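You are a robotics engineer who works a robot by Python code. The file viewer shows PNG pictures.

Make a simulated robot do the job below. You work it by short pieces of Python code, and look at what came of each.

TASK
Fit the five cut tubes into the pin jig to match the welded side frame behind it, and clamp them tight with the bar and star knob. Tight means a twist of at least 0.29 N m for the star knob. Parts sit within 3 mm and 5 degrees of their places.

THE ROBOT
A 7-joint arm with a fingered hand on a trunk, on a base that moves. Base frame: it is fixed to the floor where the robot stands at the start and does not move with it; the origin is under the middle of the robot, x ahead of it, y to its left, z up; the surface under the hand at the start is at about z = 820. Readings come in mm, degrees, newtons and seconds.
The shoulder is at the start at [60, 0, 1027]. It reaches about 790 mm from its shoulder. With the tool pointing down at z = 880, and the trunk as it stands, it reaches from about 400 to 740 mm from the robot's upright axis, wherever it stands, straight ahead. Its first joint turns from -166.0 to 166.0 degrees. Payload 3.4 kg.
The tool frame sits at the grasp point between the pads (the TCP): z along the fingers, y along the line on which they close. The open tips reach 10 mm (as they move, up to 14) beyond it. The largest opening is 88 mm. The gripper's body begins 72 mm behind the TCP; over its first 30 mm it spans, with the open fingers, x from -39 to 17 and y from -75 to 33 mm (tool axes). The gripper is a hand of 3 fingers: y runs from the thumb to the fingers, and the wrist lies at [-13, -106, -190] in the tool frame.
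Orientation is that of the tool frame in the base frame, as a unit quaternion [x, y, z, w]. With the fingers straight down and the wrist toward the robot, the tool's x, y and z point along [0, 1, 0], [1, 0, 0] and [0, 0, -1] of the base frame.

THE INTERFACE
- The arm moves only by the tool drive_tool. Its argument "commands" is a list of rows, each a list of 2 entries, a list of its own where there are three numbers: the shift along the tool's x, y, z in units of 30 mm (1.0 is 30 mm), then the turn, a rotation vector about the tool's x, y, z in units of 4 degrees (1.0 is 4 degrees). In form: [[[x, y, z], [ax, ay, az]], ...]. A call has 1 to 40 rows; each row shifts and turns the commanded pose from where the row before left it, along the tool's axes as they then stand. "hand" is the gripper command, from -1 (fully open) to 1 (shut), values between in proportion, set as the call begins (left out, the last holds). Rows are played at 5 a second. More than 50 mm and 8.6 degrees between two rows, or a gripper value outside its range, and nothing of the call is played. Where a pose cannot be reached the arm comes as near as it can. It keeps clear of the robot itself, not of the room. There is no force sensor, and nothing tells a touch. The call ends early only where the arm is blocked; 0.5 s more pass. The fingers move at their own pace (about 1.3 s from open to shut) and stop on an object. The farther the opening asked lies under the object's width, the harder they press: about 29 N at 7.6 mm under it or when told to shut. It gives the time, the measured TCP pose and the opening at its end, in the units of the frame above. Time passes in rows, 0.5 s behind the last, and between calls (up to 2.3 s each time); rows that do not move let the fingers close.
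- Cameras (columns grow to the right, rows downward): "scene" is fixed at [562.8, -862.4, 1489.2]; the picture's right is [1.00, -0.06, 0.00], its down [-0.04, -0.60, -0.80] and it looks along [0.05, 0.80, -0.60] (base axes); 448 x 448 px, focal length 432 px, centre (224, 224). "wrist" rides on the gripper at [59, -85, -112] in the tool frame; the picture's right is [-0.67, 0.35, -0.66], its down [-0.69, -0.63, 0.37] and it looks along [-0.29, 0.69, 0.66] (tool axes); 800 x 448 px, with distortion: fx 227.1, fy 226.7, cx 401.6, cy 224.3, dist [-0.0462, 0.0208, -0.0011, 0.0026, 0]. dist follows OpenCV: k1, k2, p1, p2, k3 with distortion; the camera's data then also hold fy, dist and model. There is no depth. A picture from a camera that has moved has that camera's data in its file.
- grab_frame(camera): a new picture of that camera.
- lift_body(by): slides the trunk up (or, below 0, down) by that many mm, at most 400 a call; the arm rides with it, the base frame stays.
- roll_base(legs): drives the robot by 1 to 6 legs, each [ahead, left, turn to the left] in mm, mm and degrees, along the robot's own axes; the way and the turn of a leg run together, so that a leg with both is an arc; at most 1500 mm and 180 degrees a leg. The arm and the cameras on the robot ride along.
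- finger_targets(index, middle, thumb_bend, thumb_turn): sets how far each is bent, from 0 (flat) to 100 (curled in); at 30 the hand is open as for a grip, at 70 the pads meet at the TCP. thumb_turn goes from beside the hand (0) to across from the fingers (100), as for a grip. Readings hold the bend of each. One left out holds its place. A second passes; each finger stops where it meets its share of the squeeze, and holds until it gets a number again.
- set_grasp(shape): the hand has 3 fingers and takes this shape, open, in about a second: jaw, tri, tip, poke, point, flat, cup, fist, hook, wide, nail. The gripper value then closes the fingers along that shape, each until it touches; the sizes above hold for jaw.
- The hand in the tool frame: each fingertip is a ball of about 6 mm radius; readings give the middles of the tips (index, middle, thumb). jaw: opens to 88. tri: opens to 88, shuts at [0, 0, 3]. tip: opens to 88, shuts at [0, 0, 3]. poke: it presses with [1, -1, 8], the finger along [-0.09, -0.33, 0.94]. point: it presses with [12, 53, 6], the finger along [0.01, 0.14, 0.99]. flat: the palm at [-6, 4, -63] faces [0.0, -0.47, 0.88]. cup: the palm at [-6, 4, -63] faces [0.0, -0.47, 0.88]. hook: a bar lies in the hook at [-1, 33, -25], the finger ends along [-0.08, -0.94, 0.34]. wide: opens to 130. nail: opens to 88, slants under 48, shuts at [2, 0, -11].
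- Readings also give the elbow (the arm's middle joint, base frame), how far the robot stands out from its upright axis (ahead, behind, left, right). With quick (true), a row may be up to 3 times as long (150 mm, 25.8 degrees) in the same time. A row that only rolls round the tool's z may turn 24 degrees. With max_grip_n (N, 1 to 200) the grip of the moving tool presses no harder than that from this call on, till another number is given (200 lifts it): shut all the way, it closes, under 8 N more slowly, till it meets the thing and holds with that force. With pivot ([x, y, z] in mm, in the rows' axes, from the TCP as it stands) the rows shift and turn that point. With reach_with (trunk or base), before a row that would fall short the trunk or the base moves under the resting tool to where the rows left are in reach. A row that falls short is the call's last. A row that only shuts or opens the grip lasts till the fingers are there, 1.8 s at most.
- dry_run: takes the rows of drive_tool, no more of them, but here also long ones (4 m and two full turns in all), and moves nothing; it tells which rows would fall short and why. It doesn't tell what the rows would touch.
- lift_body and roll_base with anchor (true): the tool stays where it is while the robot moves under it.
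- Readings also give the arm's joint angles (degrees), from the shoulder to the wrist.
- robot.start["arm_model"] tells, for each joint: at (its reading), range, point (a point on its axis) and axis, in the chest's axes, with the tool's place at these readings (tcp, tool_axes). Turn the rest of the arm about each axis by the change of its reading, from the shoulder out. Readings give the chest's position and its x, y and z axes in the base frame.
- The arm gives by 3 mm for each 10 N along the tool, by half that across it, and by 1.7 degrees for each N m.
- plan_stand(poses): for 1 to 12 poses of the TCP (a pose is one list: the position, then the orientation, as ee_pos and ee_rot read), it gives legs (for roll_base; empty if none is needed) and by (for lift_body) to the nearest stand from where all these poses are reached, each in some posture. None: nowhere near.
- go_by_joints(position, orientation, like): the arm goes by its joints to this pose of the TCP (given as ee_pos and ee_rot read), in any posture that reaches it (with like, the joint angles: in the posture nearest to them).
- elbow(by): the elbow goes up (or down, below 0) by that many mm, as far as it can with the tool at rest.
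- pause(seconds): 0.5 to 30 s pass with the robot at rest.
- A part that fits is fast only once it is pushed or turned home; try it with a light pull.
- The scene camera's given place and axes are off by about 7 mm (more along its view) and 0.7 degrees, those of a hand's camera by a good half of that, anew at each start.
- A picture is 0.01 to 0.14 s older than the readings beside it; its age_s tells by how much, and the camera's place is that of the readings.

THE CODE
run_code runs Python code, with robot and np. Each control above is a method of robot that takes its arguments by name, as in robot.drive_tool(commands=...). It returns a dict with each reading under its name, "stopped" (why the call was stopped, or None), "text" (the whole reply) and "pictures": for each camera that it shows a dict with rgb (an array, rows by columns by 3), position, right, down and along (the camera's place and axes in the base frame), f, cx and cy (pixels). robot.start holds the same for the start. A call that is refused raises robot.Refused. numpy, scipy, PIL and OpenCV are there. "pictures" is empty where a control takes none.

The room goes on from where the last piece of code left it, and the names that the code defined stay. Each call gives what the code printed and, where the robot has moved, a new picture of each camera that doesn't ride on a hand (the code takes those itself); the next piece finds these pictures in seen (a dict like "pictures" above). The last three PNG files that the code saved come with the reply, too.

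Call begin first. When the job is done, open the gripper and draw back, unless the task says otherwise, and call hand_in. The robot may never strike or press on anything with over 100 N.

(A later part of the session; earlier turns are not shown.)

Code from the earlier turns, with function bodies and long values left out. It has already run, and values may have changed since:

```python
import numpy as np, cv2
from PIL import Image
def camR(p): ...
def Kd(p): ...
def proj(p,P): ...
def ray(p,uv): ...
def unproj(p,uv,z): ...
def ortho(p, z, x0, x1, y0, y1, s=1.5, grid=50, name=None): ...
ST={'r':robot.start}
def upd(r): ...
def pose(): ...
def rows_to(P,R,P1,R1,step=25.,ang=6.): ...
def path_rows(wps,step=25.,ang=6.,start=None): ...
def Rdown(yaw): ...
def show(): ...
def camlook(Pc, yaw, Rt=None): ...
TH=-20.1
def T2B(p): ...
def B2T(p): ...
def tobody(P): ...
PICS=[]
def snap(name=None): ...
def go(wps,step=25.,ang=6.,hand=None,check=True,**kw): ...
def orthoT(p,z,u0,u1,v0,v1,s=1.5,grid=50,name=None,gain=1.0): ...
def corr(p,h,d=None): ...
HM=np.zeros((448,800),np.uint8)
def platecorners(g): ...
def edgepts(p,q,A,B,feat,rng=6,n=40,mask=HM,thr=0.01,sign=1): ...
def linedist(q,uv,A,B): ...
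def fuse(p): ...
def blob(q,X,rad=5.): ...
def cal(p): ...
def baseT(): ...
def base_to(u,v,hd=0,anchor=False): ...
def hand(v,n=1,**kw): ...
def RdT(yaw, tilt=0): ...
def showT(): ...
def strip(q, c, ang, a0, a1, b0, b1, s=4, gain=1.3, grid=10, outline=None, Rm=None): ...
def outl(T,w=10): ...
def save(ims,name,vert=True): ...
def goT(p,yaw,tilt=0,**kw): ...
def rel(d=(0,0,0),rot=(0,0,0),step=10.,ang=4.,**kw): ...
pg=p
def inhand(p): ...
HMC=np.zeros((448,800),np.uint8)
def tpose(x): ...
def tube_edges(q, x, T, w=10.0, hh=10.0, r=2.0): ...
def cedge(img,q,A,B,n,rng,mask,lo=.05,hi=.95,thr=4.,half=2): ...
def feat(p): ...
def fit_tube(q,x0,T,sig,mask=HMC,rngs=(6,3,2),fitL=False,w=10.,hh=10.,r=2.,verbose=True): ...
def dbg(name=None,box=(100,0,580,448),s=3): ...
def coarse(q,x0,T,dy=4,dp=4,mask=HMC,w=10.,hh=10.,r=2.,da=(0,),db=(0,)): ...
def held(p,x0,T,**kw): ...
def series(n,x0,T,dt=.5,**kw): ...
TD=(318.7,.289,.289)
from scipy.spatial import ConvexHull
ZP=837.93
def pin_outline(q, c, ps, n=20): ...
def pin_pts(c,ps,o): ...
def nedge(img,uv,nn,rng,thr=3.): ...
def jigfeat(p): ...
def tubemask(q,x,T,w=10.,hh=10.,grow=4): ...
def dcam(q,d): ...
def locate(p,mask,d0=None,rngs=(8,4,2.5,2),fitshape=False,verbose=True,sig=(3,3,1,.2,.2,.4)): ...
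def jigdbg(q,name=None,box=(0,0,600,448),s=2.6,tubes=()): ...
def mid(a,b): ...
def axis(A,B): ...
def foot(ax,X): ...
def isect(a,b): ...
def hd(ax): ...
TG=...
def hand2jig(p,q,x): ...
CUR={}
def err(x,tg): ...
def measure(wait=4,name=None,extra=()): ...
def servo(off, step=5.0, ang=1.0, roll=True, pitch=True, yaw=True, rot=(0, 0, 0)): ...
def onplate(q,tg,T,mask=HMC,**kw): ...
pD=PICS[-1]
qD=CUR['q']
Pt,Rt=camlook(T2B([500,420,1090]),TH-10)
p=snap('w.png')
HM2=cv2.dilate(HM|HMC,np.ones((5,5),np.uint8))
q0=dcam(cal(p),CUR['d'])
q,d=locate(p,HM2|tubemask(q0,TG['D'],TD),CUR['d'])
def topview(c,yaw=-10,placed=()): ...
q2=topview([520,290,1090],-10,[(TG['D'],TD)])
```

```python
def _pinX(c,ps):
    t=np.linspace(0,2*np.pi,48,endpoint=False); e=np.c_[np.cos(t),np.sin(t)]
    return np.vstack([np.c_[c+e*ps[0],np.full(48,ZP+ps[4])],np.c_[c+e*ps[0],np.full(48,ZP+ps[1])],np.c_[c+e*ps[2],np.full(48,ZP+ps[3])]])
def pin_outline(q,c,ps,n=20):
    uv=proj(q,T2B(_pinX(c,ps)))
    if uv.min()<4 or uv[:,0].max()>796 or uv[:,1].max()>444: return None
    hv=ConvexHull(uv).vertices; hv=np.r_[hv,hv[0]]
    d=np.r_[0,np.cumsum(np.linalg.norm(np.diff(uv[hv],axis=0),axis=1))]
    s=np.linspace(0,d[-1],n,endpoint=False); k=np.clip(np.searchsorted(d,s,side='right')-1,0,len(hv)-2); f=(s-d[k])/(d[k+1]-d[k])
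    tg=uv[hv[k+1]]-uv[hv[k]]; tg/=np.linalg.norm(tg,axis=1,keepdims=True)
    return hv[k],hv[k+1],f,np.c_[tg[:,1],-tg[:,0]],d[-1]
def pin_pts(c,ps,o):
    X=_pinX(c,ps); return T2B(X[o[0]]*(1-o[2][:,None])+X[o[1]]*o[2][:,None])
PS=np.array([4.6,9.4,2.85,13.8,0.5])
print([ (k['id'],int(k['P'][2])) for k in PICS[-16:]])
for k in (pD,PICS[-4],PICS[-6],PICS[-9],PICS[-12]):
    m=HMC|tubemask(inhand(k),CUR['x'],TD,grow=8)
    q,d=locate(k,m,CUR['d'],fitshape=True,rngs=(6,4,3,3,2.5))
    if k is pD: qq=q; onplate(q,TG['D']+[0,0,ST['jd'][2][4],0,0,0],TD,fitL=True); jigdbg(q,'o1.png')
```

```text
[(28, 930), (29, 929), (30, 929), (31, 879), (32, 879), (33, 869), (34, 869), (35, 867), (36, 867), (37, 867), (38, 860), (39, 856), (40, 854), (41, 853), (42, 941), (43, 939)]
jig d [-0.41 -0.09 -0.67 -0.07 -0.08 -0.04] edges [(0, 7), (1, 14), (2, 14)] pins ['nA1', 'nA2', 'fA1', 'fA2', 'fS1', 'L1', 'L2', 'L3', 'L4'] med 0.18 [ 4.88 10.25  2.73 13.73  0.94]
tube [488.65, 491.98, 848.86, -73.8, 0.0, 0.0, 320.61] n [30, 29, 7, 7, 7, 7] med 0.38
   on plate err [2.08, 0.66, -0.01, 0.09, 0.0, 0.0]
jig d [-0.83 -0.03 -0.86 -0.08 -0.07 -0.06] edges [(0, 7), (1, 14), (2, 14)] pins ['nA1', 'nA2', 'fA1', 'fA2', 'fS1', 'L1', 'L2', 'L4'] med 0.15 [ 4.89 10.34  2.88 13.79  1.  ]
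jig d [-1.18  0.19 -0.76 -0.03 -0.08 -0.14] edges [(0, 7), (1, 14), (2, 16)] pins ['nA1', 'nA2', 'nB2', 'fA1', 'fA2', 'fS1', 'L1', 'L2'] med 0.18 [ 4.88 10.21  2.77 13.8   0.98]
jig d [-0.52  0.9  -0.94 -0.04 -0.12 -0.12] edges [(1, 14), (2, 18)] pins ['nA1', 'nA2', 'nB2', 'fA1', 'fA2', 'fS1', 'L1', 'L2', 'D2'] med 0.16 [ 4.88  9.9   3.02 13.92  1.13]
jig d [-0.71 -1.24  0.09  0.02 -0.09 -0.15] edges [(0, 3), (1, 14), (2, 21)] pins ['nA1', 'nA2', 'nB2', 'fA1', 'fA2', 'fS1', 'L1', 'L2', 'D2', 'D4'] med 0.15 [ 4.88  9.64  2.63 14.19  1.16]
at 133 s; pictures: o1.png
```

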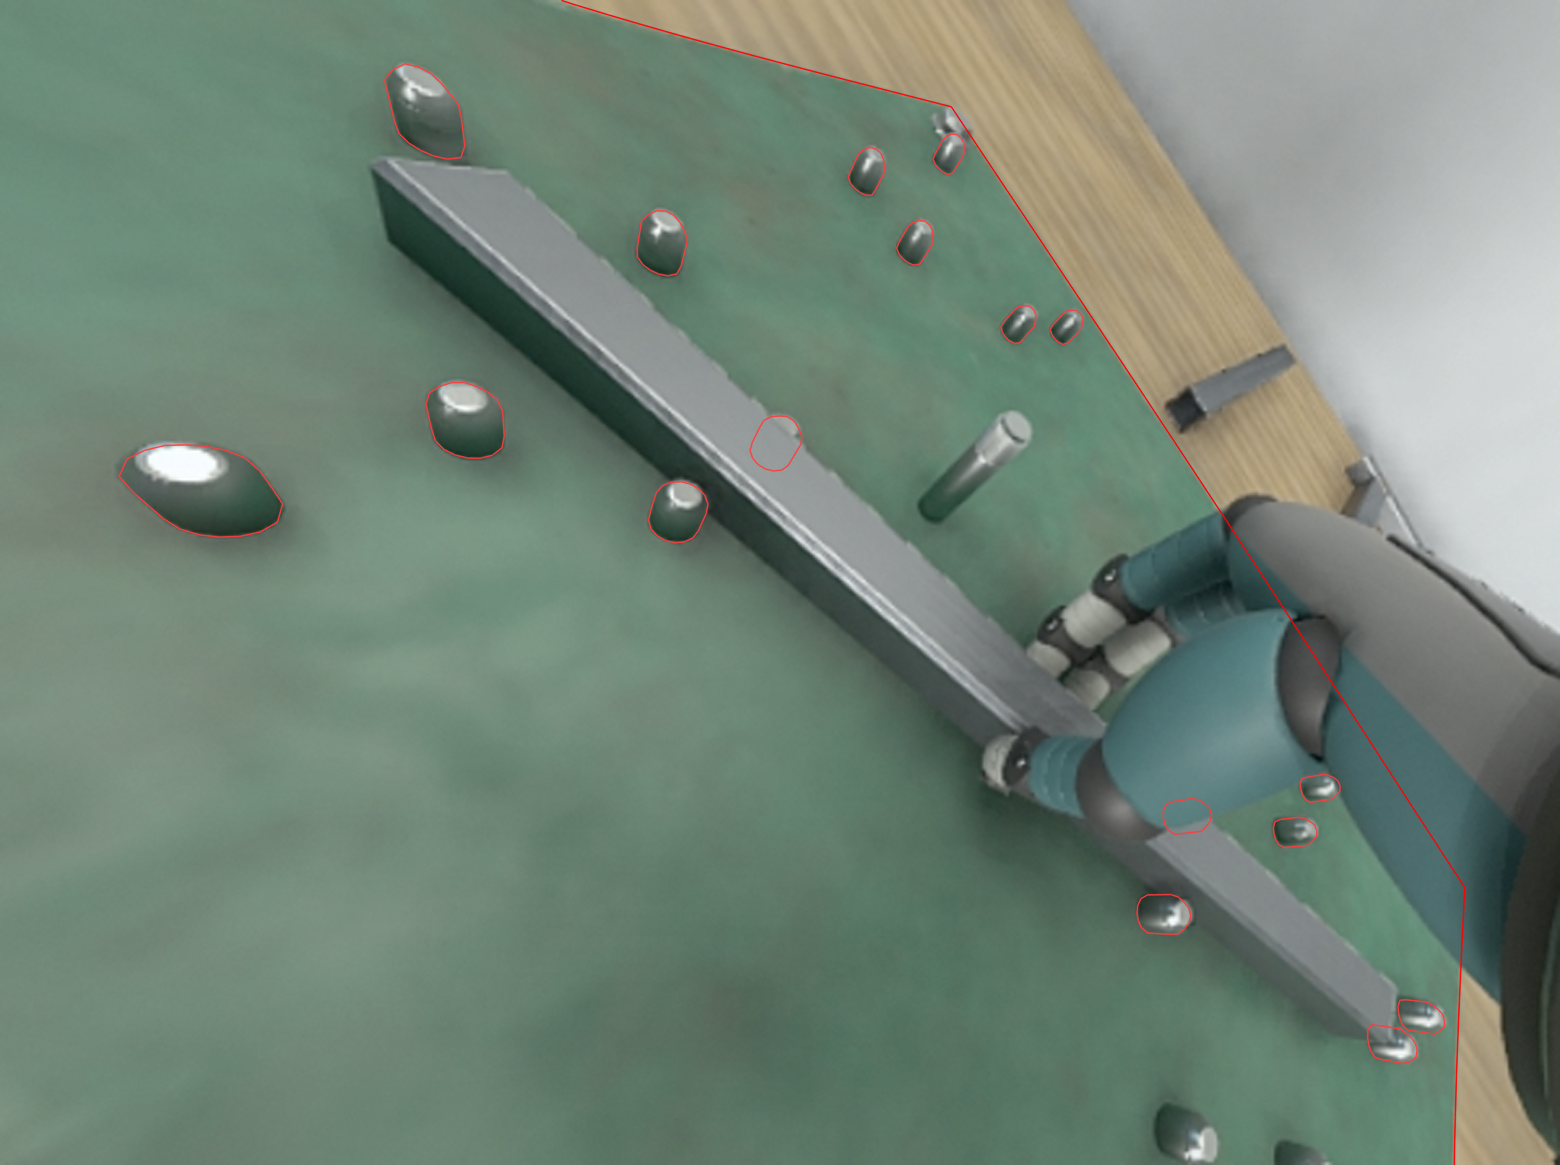

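```python
PS=np.array([4.88,10.1,2.8,13.85,1.0]); ZC=848.95; ZT=830.9
for k in TG: TG[k][2]=ZC
TD=(318.,.289,.289); XD=TG['D'].copy(); XD[:3]+=tpose(XD)[1]@[1.4,0,0]
PLACED=[(XD,TD)]
rel([0,0,40],step=20)
base_to(50,300)
hand(0.0,1)
go([(T2B([530,180,980]),RdT(-40)),(T2B([528,102,900]),RdT(-88))],ang=8); showT()
p=snap('w.png')
TS=(95.,-.16,.16)
xs=fit_tube(cal(PICS[9]),[531,102,ZT,2.3,0,0],TS,[3,3,.05,2,.02,.02],mask=HM,fitL=True,rngs=(3,2,2))
xs=fit_tube(cal(p),[532,103,ZT,2.3,0,0],TS,[3,3,.05,2,.02,.02],mask=HM2,fitL=True,rngs=(5,3,2))
save([strip(cal(p),xs[:3]+[0,0,10],xs[3],-70,70,-35,35,8,outline=outl((xs[6],-.16,.16)))],'o1.png')
```

```text
base [ 51.2 292.7   0.8]
T [526.3 103.8 899.5] yaw -88.32 zax [ 0.  0. -1.] gap 43.0 J [-2.7, 23.2, -19.3, 100.3, -36.0, 52.6, 95.4] trunk 118.0
tube [530.35, 103.77, 830.9, -0.18, 0.0, 0.0, 95.52] n [40, 40, 7, 7, 7, 7] med 2.22
tube [530.93, 102.1, 830.89, 1.98, 0.0, -0.0, 94.45] n [27, 34, 0, 0, 7, 7] med 0.71
at 140 s; pictures: scene, w.png, o1.png
```

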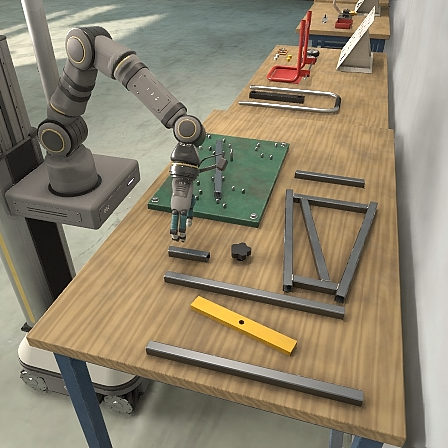

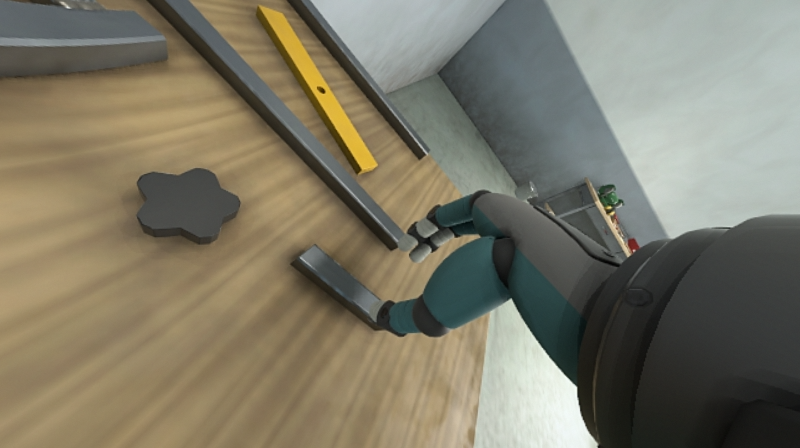

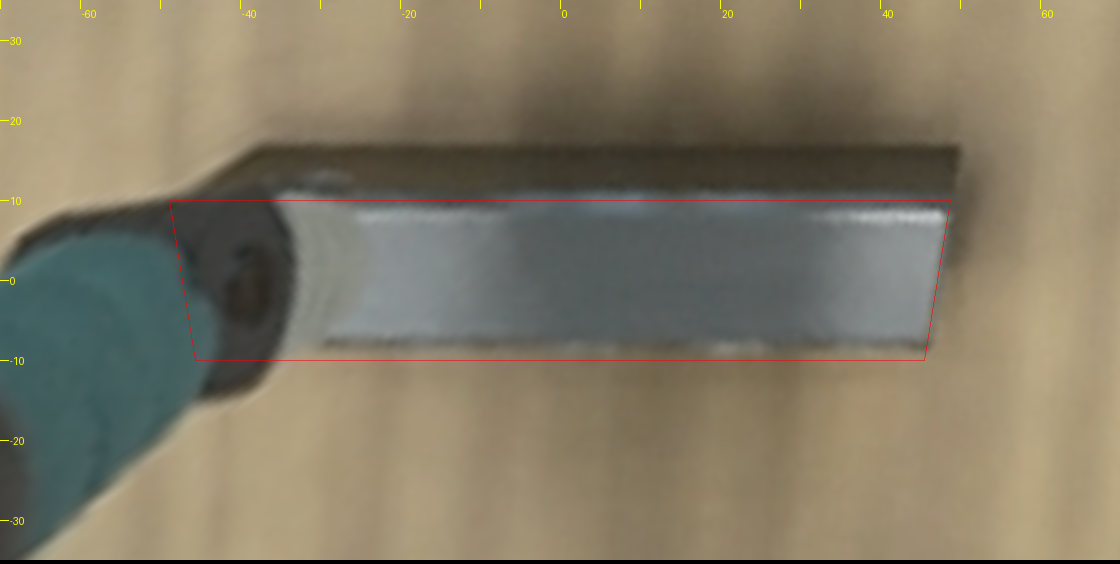

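```python
def held(p,x0,T,**kw):
    q=inhand(p); xp=np.array(CUR['xg'],float); xp[3:5]=x0[3:5]
    x=coarse(q,xp,T,3,2.5,**kw)
    return fit_tube(q,x,T,[.4,.5,.4,3,3,.7],rngs=(4,2.5,2),**kw)
def grasp_fit(T,x0,fitL=True,**kw):
    upd(robot.pause(seconds=1)); p=snap(); q=inhand(p)
    x=coarse(q,x0,T,2,0,da=(-3,-1.5,0,1.5,3),db=(-1,0,1),**kw)
    x=fit_tube(q,x,T,[3,3,.5,2,.25,.3],rngs=(5,3,2),fitL=fitL,**kw)
    CUR['xg']=x[:6].copy(); CUR['x']=x[:6].copy(); CUR['T']=(x[6] if fitL else T[0],T[1],T[2]); return x
goT([524,102.4,856],-88,step=20); goT([524,102.4,838],-88,step=8); showT()
r=hand(1,3); showT(); print(r['fingertips'])
zr=ZT-B2T(pose()[0])[2]
x=grasp_fit((94.7,.16,-.16),[-7,0,zr,0,0,0]); dbg('o1.png',box=(260,150,520,400),s=5)
```

```text
T [524.3 101.4 838. ] yaw -87.96 zax [ 0.  0. -1.] gap 43.0 J [-3.4, 30.0, -20.4, 103.7, -38.1, 44.2, 102.0] trunk 118.0
T [524.4 101.5 838. ] yaw -87.96 zax [ 0.002  0.    -1.   ] gap 12.2 J [-3.4, 30.0, -20.4, 103.7, -38.1, 44.2, 102.1] trunk 118.0
[[3.9, 11.9, 3.0], [-9.8, 11.3, 2.6], [0.4, -13.3, 1.7]]
tube [-6.53, -0.42, -8.35, -2.09, 0.05, 0.14, 94.59] n [18, 29, 7, 7, 0, 2] med 0.85
at 145 s; pictures: scene, o1.png
```

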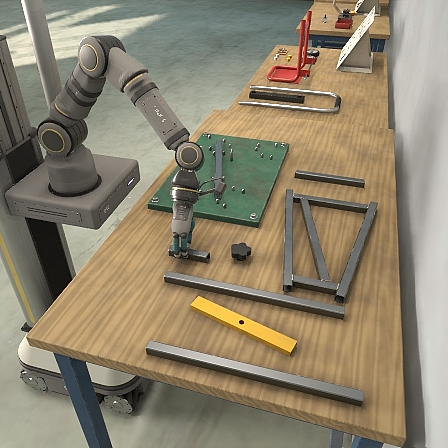

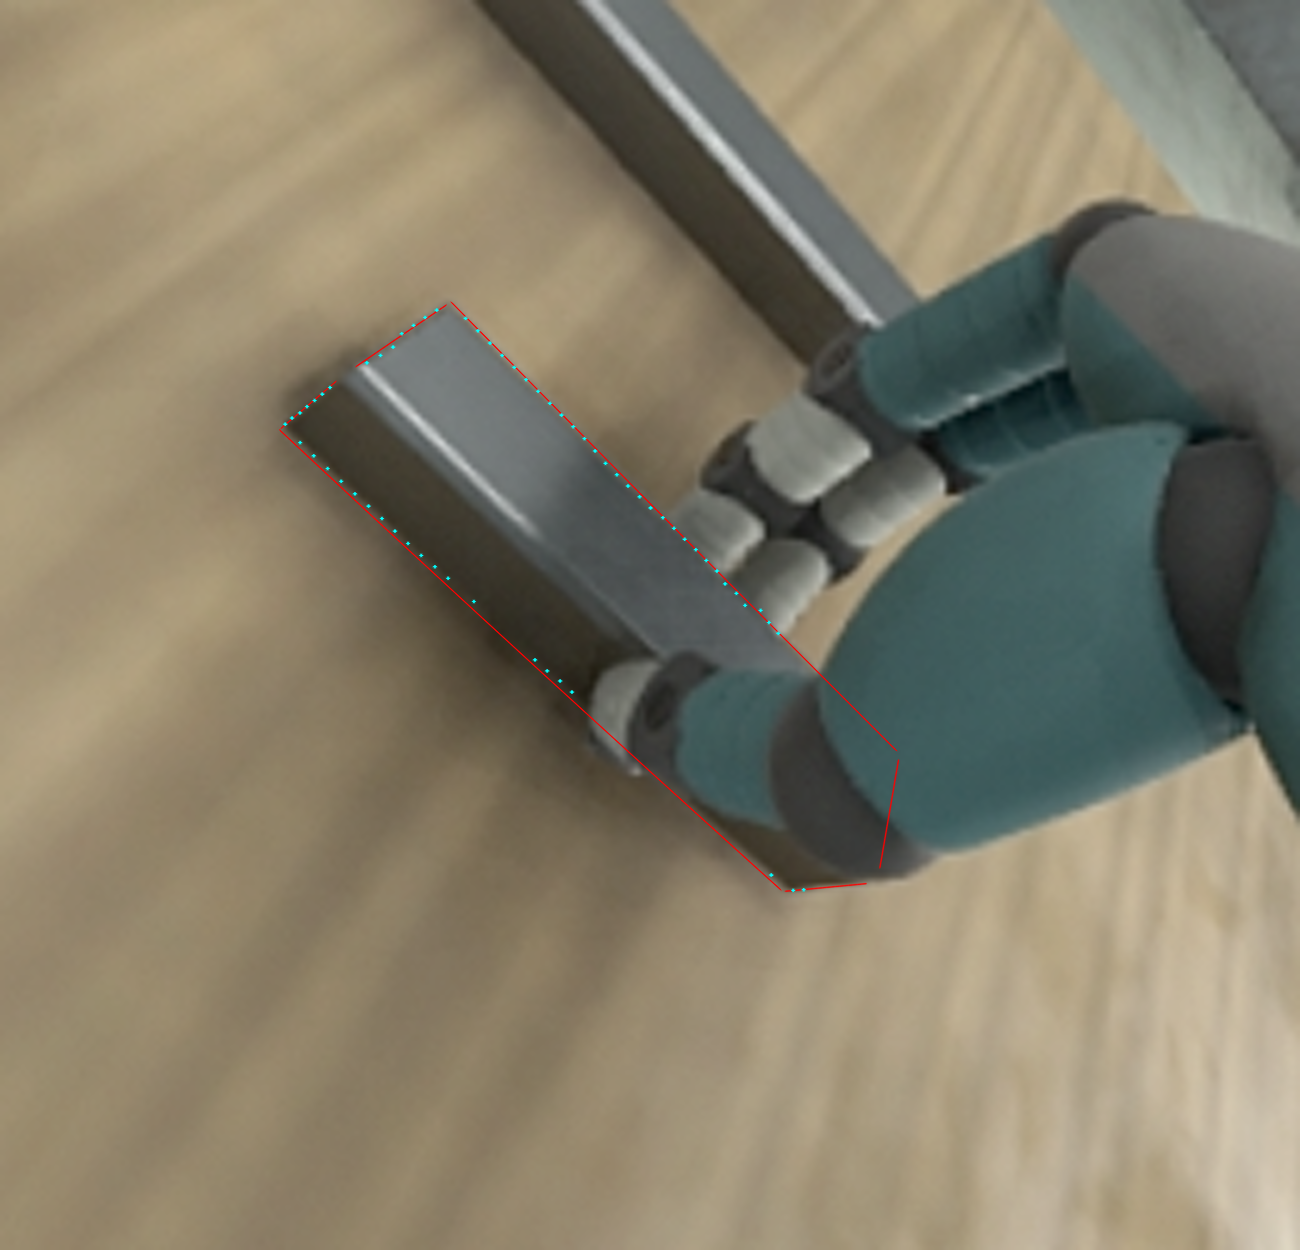

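```python
pgS=PICS[-1]
for rr in (2,2.5,3,3.5):
    print(rr); fit_tube(inhand(pgS),[-6.5,0,zr,-2,0,0],(94.7,.16,-.16),[3,3,.05,2,.05,.05],rngs=(3,2),r=rr)
    fit_tube(inhand(pg),[0,1,ZT-833.8,0,0,0],(319,.289,.289),[3,3,.05,2,.25,.05],rngs=(3,2),r=rr,fitL=True)
    fit_tube(qq,TG['D']+[.4,-1.3,0,0,0,0],(319,.289,.289),[3,3,.05,2,.05,.05],rngs=(3,2),r=rr,fitL=True)
```

```text
2
tube [-6.73, -1.2, -7.12, -1.35, -0.01, 0.0, 94.7] n [20, 29, 7, 7, 0, 3] med 0.93
tube [-0.97, 0.82, -2.92, -0.49, 0.09, 0.0, 317.67] n [33, 29, 7, 7, 7, 7] med 0.62
tube [488.59, 492.03, 848.94, -73.81, 0.01, 0.0, 320.39] n [29, 29, 7, 7, 7, 7] med 0.38
2.5
tube [-6.66, -0.96, -7.12, -1.62, -0.0, 0.0, 94.7] n [19, 29, 7, 7, 0, 3] med 0.72
tube [-1.09, 0.7, -2.92, -0.5, 0.11, 0.0, 317.42] n [33, 29, 7, 7, 7, 7] med 0.43
tube [488.54, 492.0, 848.95, -73.8, 0.01, -0.0, 320.29] n [30, 29, 7, 7, 7, 7] med 0.28
3
tube [-6.6, -0.92, -7.11, -1.92, -0.0, 0.0, 94.7] n [18, 29, 7, 7, 0, 1] med 0.38
tube [-0.69, 0.6, -2.91, -0.43, -0.01, 0.0, 317.61] n [33, 29, 7, 7, 7, 7] med 0.18
tube [488.52, 491.96, 848.96, -73.78, 0.0, -0.0, 320.25] n [30, 29, 7, 7, 7, 7] med 0.56
3.5
tube [-6.62, -0.84, -7.1, -1.75, -0.0, -0.0, 94.7] n [17, 29, 7, 7, 0, 1] med 0.38
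tube [-0.3, 0.53, -2.89, -0.36, -0.12, -0.0, 317.77] n [33, 29, 7, 7, 7, 7] med 0.28
tube [488.48, 491.94, 848.96, -73.77, 0.0, -0.01, 320.21] n [30, 29, 7, 7, 7, 7] med 0.82
at 145 s; pictures: none, as the robot has not moved
```

```python
def setdef(f,name,val):
    import inspect
    ps=[k for k,v in inspect.signature(f).parameters.items() if v.default is not inspect._empty]
    d=list(f.__defaults__); d[ps.index(name)]=val; f.__defaults__=tuple(d)
for f in (tube_edges,fit_tube,coarse): setdef(f,'r',2.75)
x=fit_tube(inhand(pgS),[-6.5,0,zr,-2,0,0],(94.7,.16,-.16),[3,3,.1,2,.05,.05],rngs=(3,2))
CUR.update(xg=x.copy(),x=x.copy(),T=(94.7,.16,-.16),tg=TG['S']+[0,0,0,180,0,0],placed=PLACED,d=np.zeros(6))
rel([0,0,70],step=12)
goT([503,325,905],-88.3,step=20); showT()
measure(2,'o1.png')
```

```text
tube [-6.61, -0.88, -7.18, -1.84, -0.0, 0.0, 94.7] n [18, 29, 7, 7, 0, 2] med 0.55
T [502.6 324.7 905.2] yaw -87.96 zax [ 0.002  0.    -1.   ] gap 12.0 J [-26.8, 19.4, -9.5, 103.5, -34.0, 72.3, 121.2] trunk 118.0
tube [-6.63, -1.1, -6.91, 0.7, -3.95, -0.29, 94.7] n [22, 28, 7, 7, 0, 0] med 0.46
  d [-0.11  0.99 -0.66 -0.03 -0.31 -0.06] npins 5 med 0.23 | err a,b,z,yaw,pitch,roll [-0.46, 1.98, 47.73, 3.04, -4.33, -0.29]
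at 152 s; pictures: scene, o1.png
```

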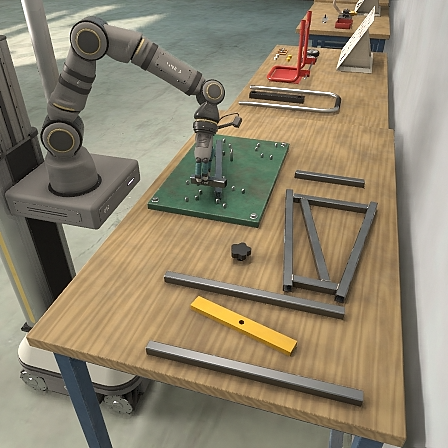

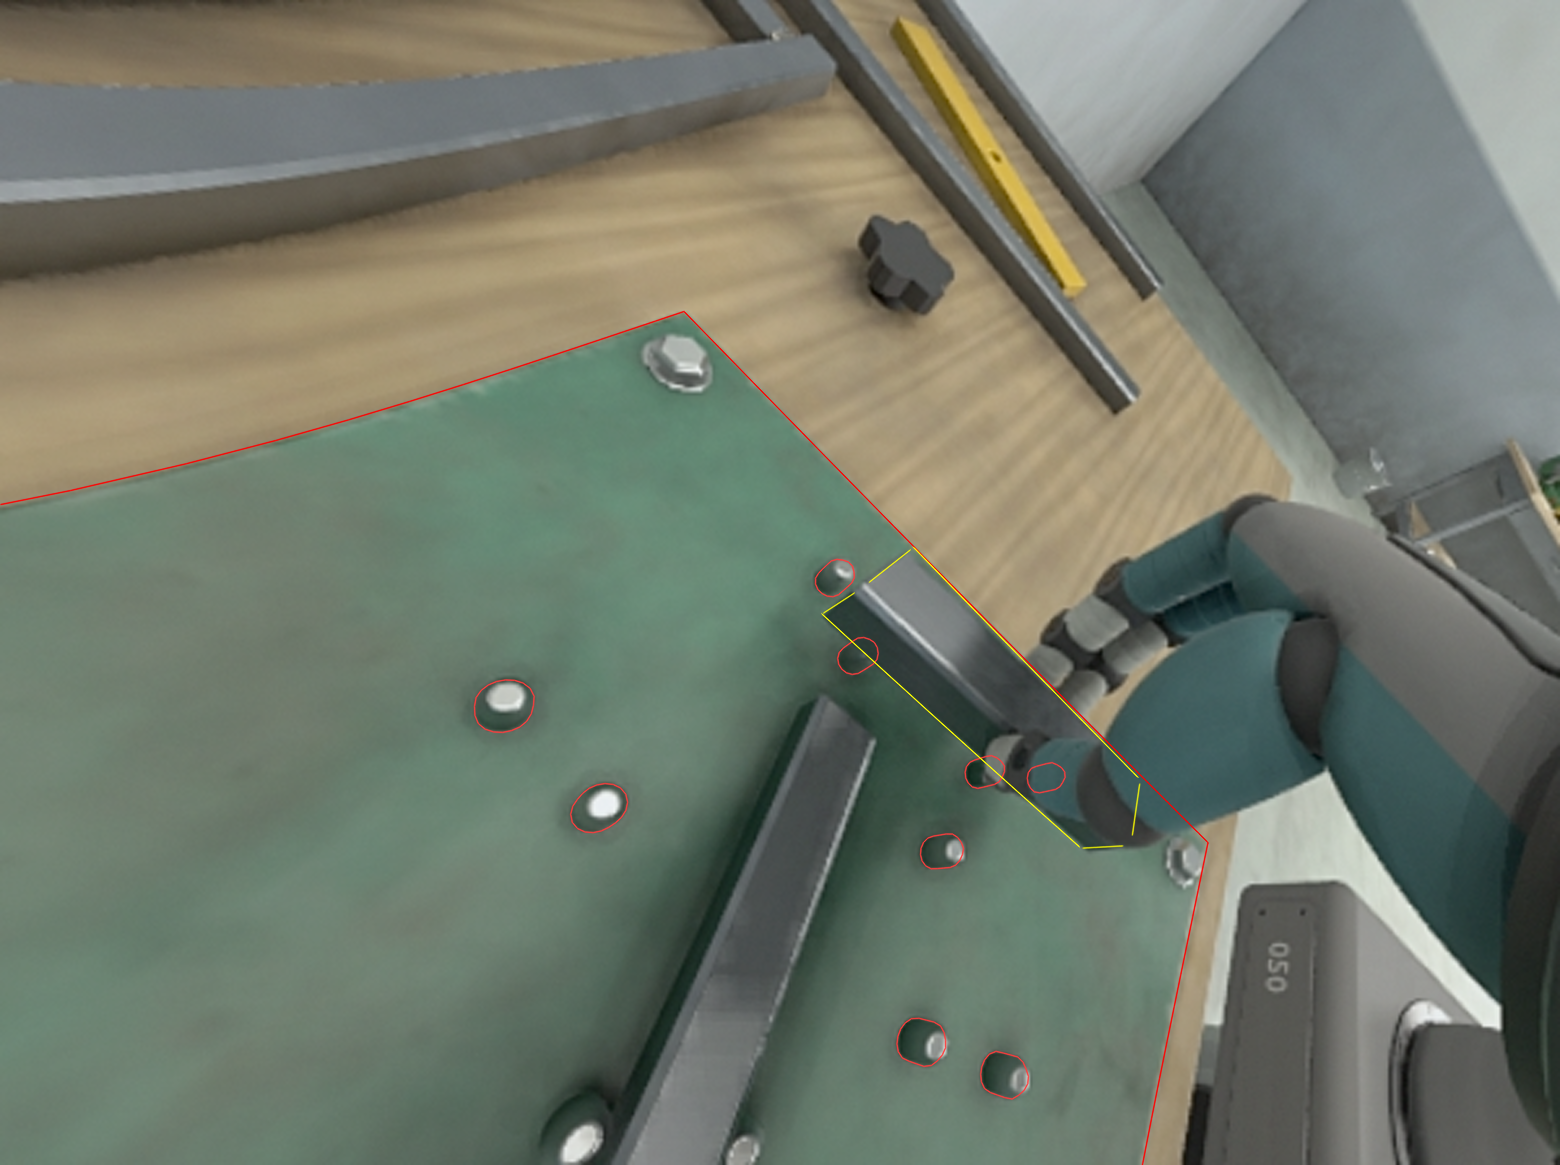

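```python
p=PICS[-1]
a=[strip(inhand(k),[-6.6,-.9,2.8],-1.84,-70,60,-30,25,10,gain=1.6,outline=outl(CUR['T'])) for k in (pgS,p)]
save(a,'o1.png')
sc=robot.grab_frame(camera='scene')['pictures']['scene']
Image.fromarray(cv2.resize(sc['rgb'][155:215,170:250],None,fx=14,fy=14,interpolation=cv2.INTER_CUBIC)).save('s.png')
fit_tube(inhand(p),CUR['xg'],CUR['T'],[.4,.5,.4,3,.3,.7],rngs=(4,2.5,2))
```

```text
tube [-6.1, -1.02, -7.06, -1.25, -0.31, 0.0, 94.7] n [23, 28, 7, 7, 0, 1] med 1.01
at 152 s; pictures: o1.png, s.png
```

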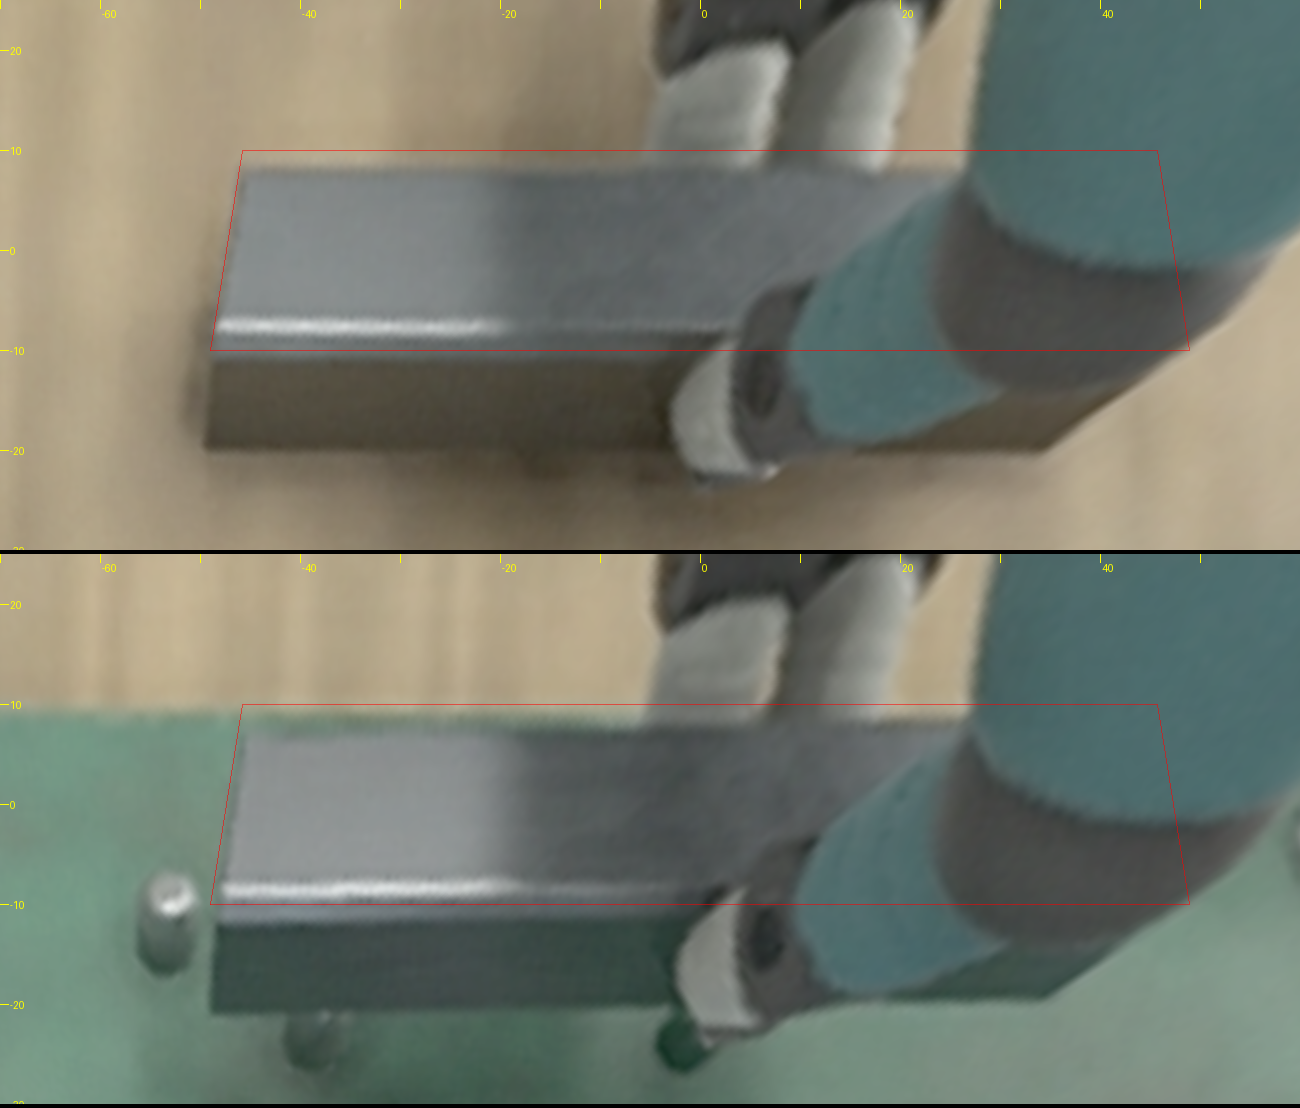

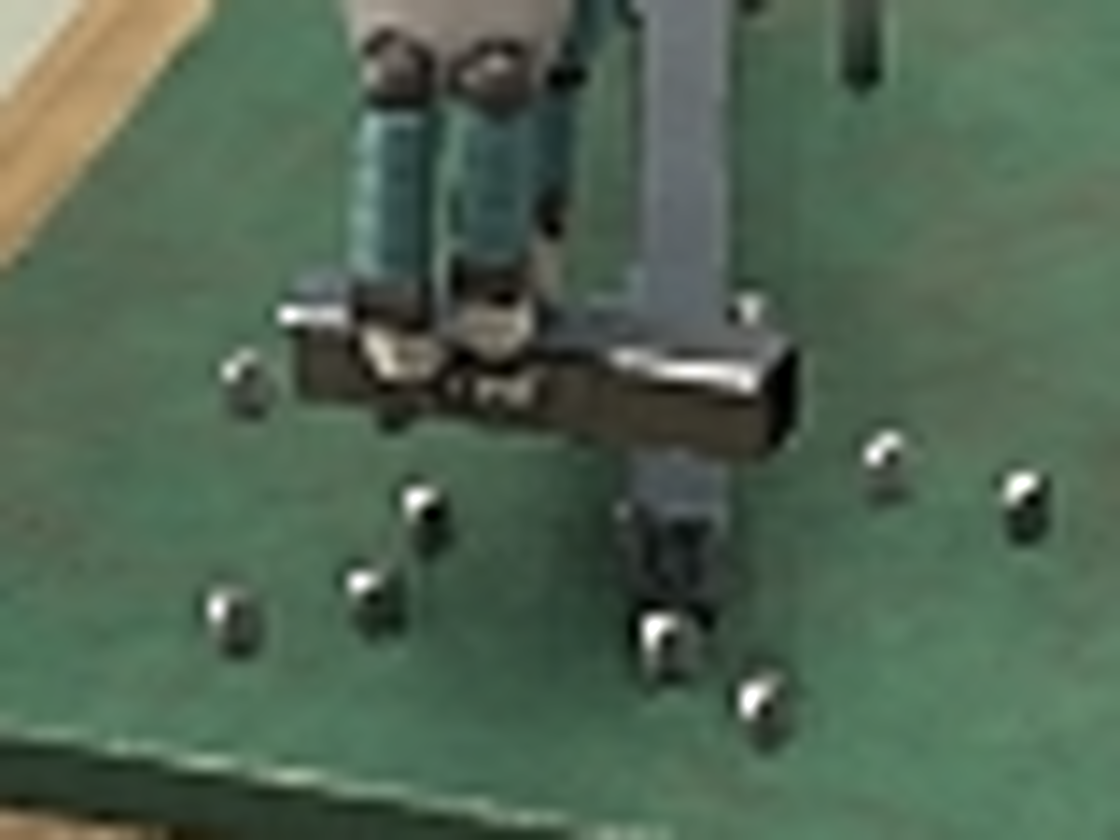

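```python
def held(p,x0,T,**kw):
    q=inhand(p); xp=np.array(CUR['xg'],float); xp[3:5]=x0[3:5]; sp=3
    if CUR.get('pitch') is not None: xp[4],sp=CUR['pitch']
    x=coarse(q,xp,T,3,2.5 if sp==3 else 0,**kw)
    return fit_tube(q,x,T,[.4,.5,.4,3,sp,.7],rngs=(4,2.5,2),**kw)
CUR['pitch']=(0.8,.1); CUR['x']=CUR['xg'].copy()
measure(0.5)
servo([0,3,25],step=8,roll=False); measure(1.5)
servo([0,3,16],step=3,roll=False); measure(1.5,'o1.png'); showT()
```

```text
tube [-5.97, -1.03, -7.12, -1.9, 0.76, 0.03, 94.7] n [22, 28, 7, 7, 0, 2] med 0.84
  d [-0.26  1.09 -0.61 -0.07 -0.36 -0.05] npins 5 med 0.21 | err a,b,z,yaw,pitch,roll [0.25, 2.01, 47.58, 0.45, 0.34, 0.05]
tube [-6.19, -0.81, -7.78, -0.82, 0.79, 0.75, 94.7] n [15, 29, 7, 7, 0, 1] med 0.63
  d [-0.86  0.49 -0.19 -0.12 -0.33 -0.04] npins 5 med 0.20 | err a,b,z,yaw,pitch,roll [-0.89, 4.62, 25.18, 1.02, 0.32, 0.86]
tube [-6.33, -1.15, -7.46, -0.35, 0.8, 0.33, 94.7] n [18, 29, 7, 7, 0, 0] med 0.49
  d [-1.31  0.92 -0.22 -0.15 -0.39  0.01] npins 5 med 0.20 | err a,b,z,yaw,pitch,roll [0.08, 2.07, 16.12, 0.48, -0.15, 0.45]
T [503.3 325.1 872.6] yaw -89.48 zax [ 0.01 -0.   -1.  ] gap 12.0 J [-27.0, 22.9, -9.7, 105.0, -34.0, 68.5, 125.3] trunk 118.0
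at 157 s; pictures: scene, o1.png
```

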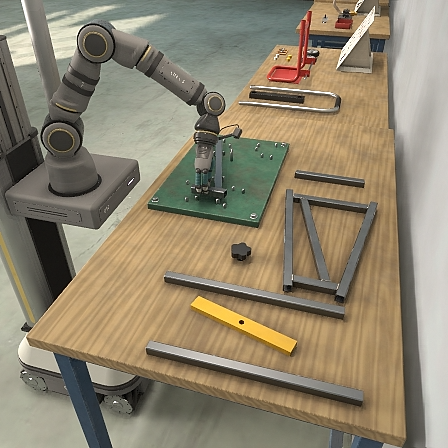

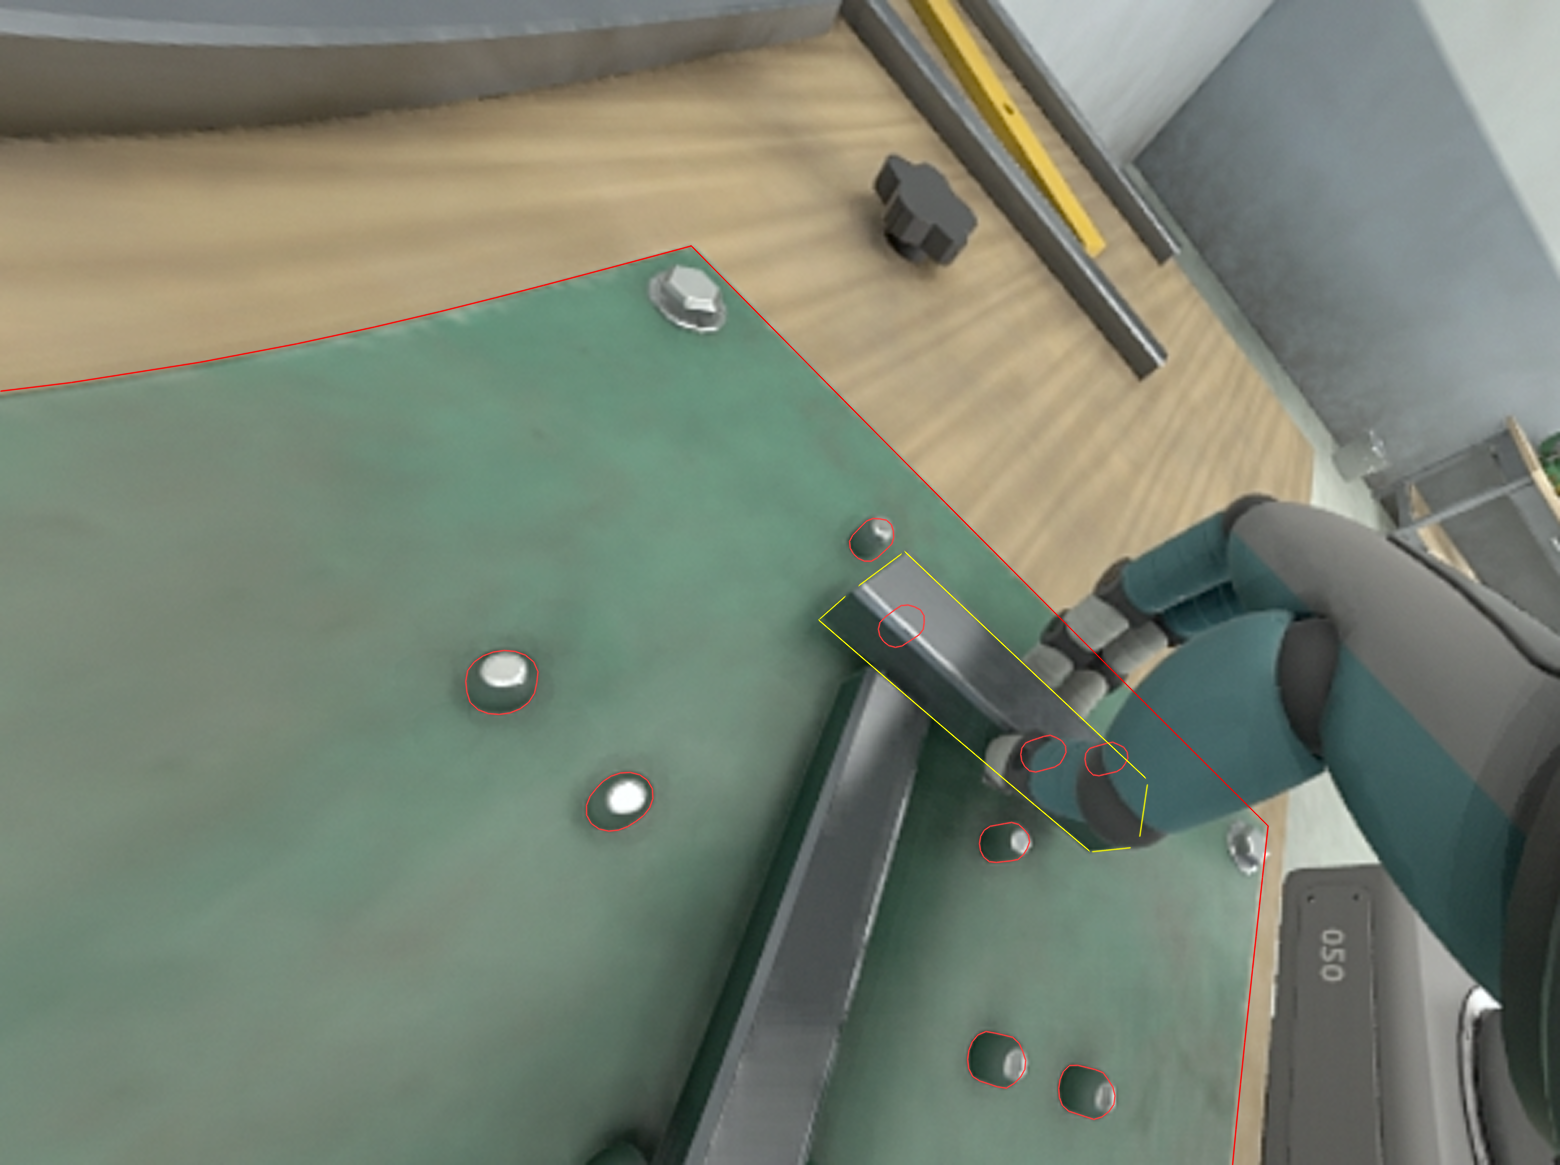

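```python
servo([0,-1.3,15],step=1.5,roll=False); measure(.5)
servo([0,0,15],step=1.5,roll=False); measure(.5)
servo([0,0,7],step=2,roll=False); measure(.5,'o1.png'); showT()
```

```text
tube [-6.31, -0.8, -7.67, -0.84, 0.8, 0.63, 94.7] n [17, 28, 7, 7, 0, 1] med 0.72
  d [-0.51  0.99 -0.55 -0.07 -0.32  0.03] npins 5 med 0.19 | err a,b,z,yaw,pitch,roll [-0.86, -0.36, 14.47, -0.58, -0.2, 0.76]
tube [-5.96, -1.13, -7.52, -1.25, 0.81, 0.54, 94.7] n [15, 28, 7, 7, 0, 1] med 0.81
  d [-1.41  1.23 -0.69 -0.13 -0.41  0.02] npins 6 med 0.21 | err a,b,z,yaw,pitch,roll [1.47, -0.6, 15.25, -0.5, 0.49, 0.42]
tube [-5.62, -1.3, -7.49, 1.0, 0.79, 0.36, 94.7] n [8, 28, 7, 7, 0, 0] med 0.58
  d [-1.36  0.55 -0.71 -0.07 -0.47  0.02] npins 6 med 0.20 | err a,b,z,yaw,pitch,roll [-0.1, -0.55, 7.88, 2.26, -0.05, 0.14]
T [504.4 328.1 864.8] yaw -89.01 zax [ 0.005  0.005 -1.   ] gap 12.0 J [-27.0, 23.9, -9.6, 105.1, -33.9, 67.3, 125.5] trunk 118.0
at 162 s; pictures: scene, o1.png
```

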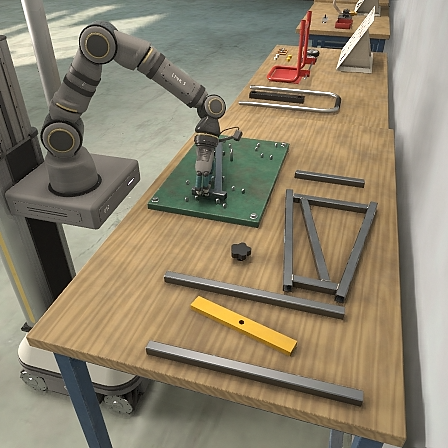

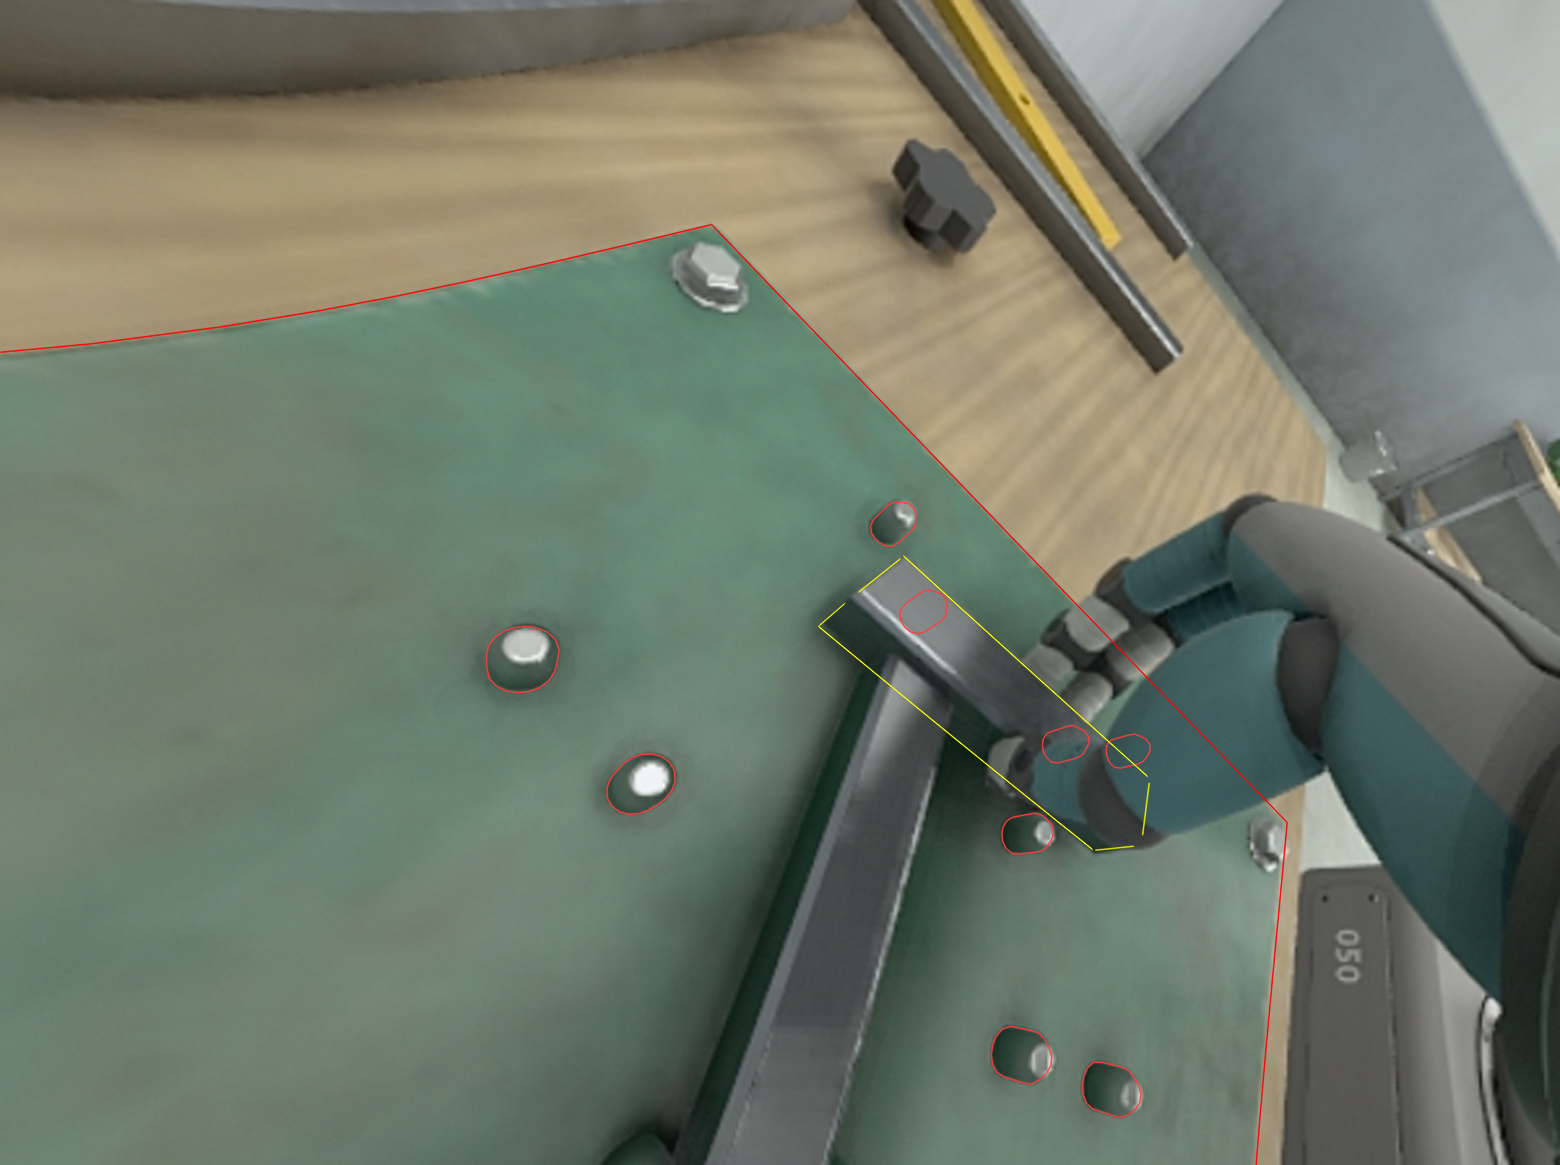

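```python
rel([0,-0.7,-1],step=1.5); measure(.5)
rel([0,0,-3],step=1.5); measure(.5); showT(); print(ST['r']['fingertips'])
save([strip(inhand(k),[-6.6,-.9,2.8],-1.84,-70,60,-30,25,8,gain=1.6,outline=outl(CUR['T'])) for k in PICS[-3:]],'o1.png')
sc=robot.grab_frame(camera='scene')['pictures']['scene']
Image.fromarray(cv2.resize(sc['rgb'][165:215,175:245],None,fx=14,fy=14,interpolation=cv2.INTER_CUBIC)).save('s.png')
```

```text
tube [-5.62, -1.46, -7.47, 1.22, 0.79, 0.23, 94.7] n [11, 28, 7, 7, 0, 0] med 0.39
  d [-1.16  0.51 -0.72 -0.07 -0.49  0.03] npins 6 med 0.21 | err a,b,z,yaw,pitch,roll [-0.37, -0.4, 7.52, 2.49, -0.07, -0.02]
tube [-5.26, -1.29, -7.57, -0.35, 0.79, 0.42, 94.7] n [13, 28, 7, 7, 0, 2] med 0.69
  d [-0.43  0.75 -0.14 -0.05 -0.51  0.02] npins 5 med 0.23 | err a,b,z,yaw,pitch,roll [-0.36, -0.4, 3.71, 0.9, -0.05, 0.18]
T [504.4 327.3 860.7] yaw -89.01 zax [ 0.005  0.005 -1.   ] gap 11.9 J [-26.9, 24.5, -9.6, 105.1, -33.9, 66.8, 125.8] trunk 118.0
[[4.2, 10.6, 2.6], [-10.9, 10.9, 2.7], [-0.6, -14.5, 2.1]]
at 164 s; pictures: scene, o1.png, s.png
```

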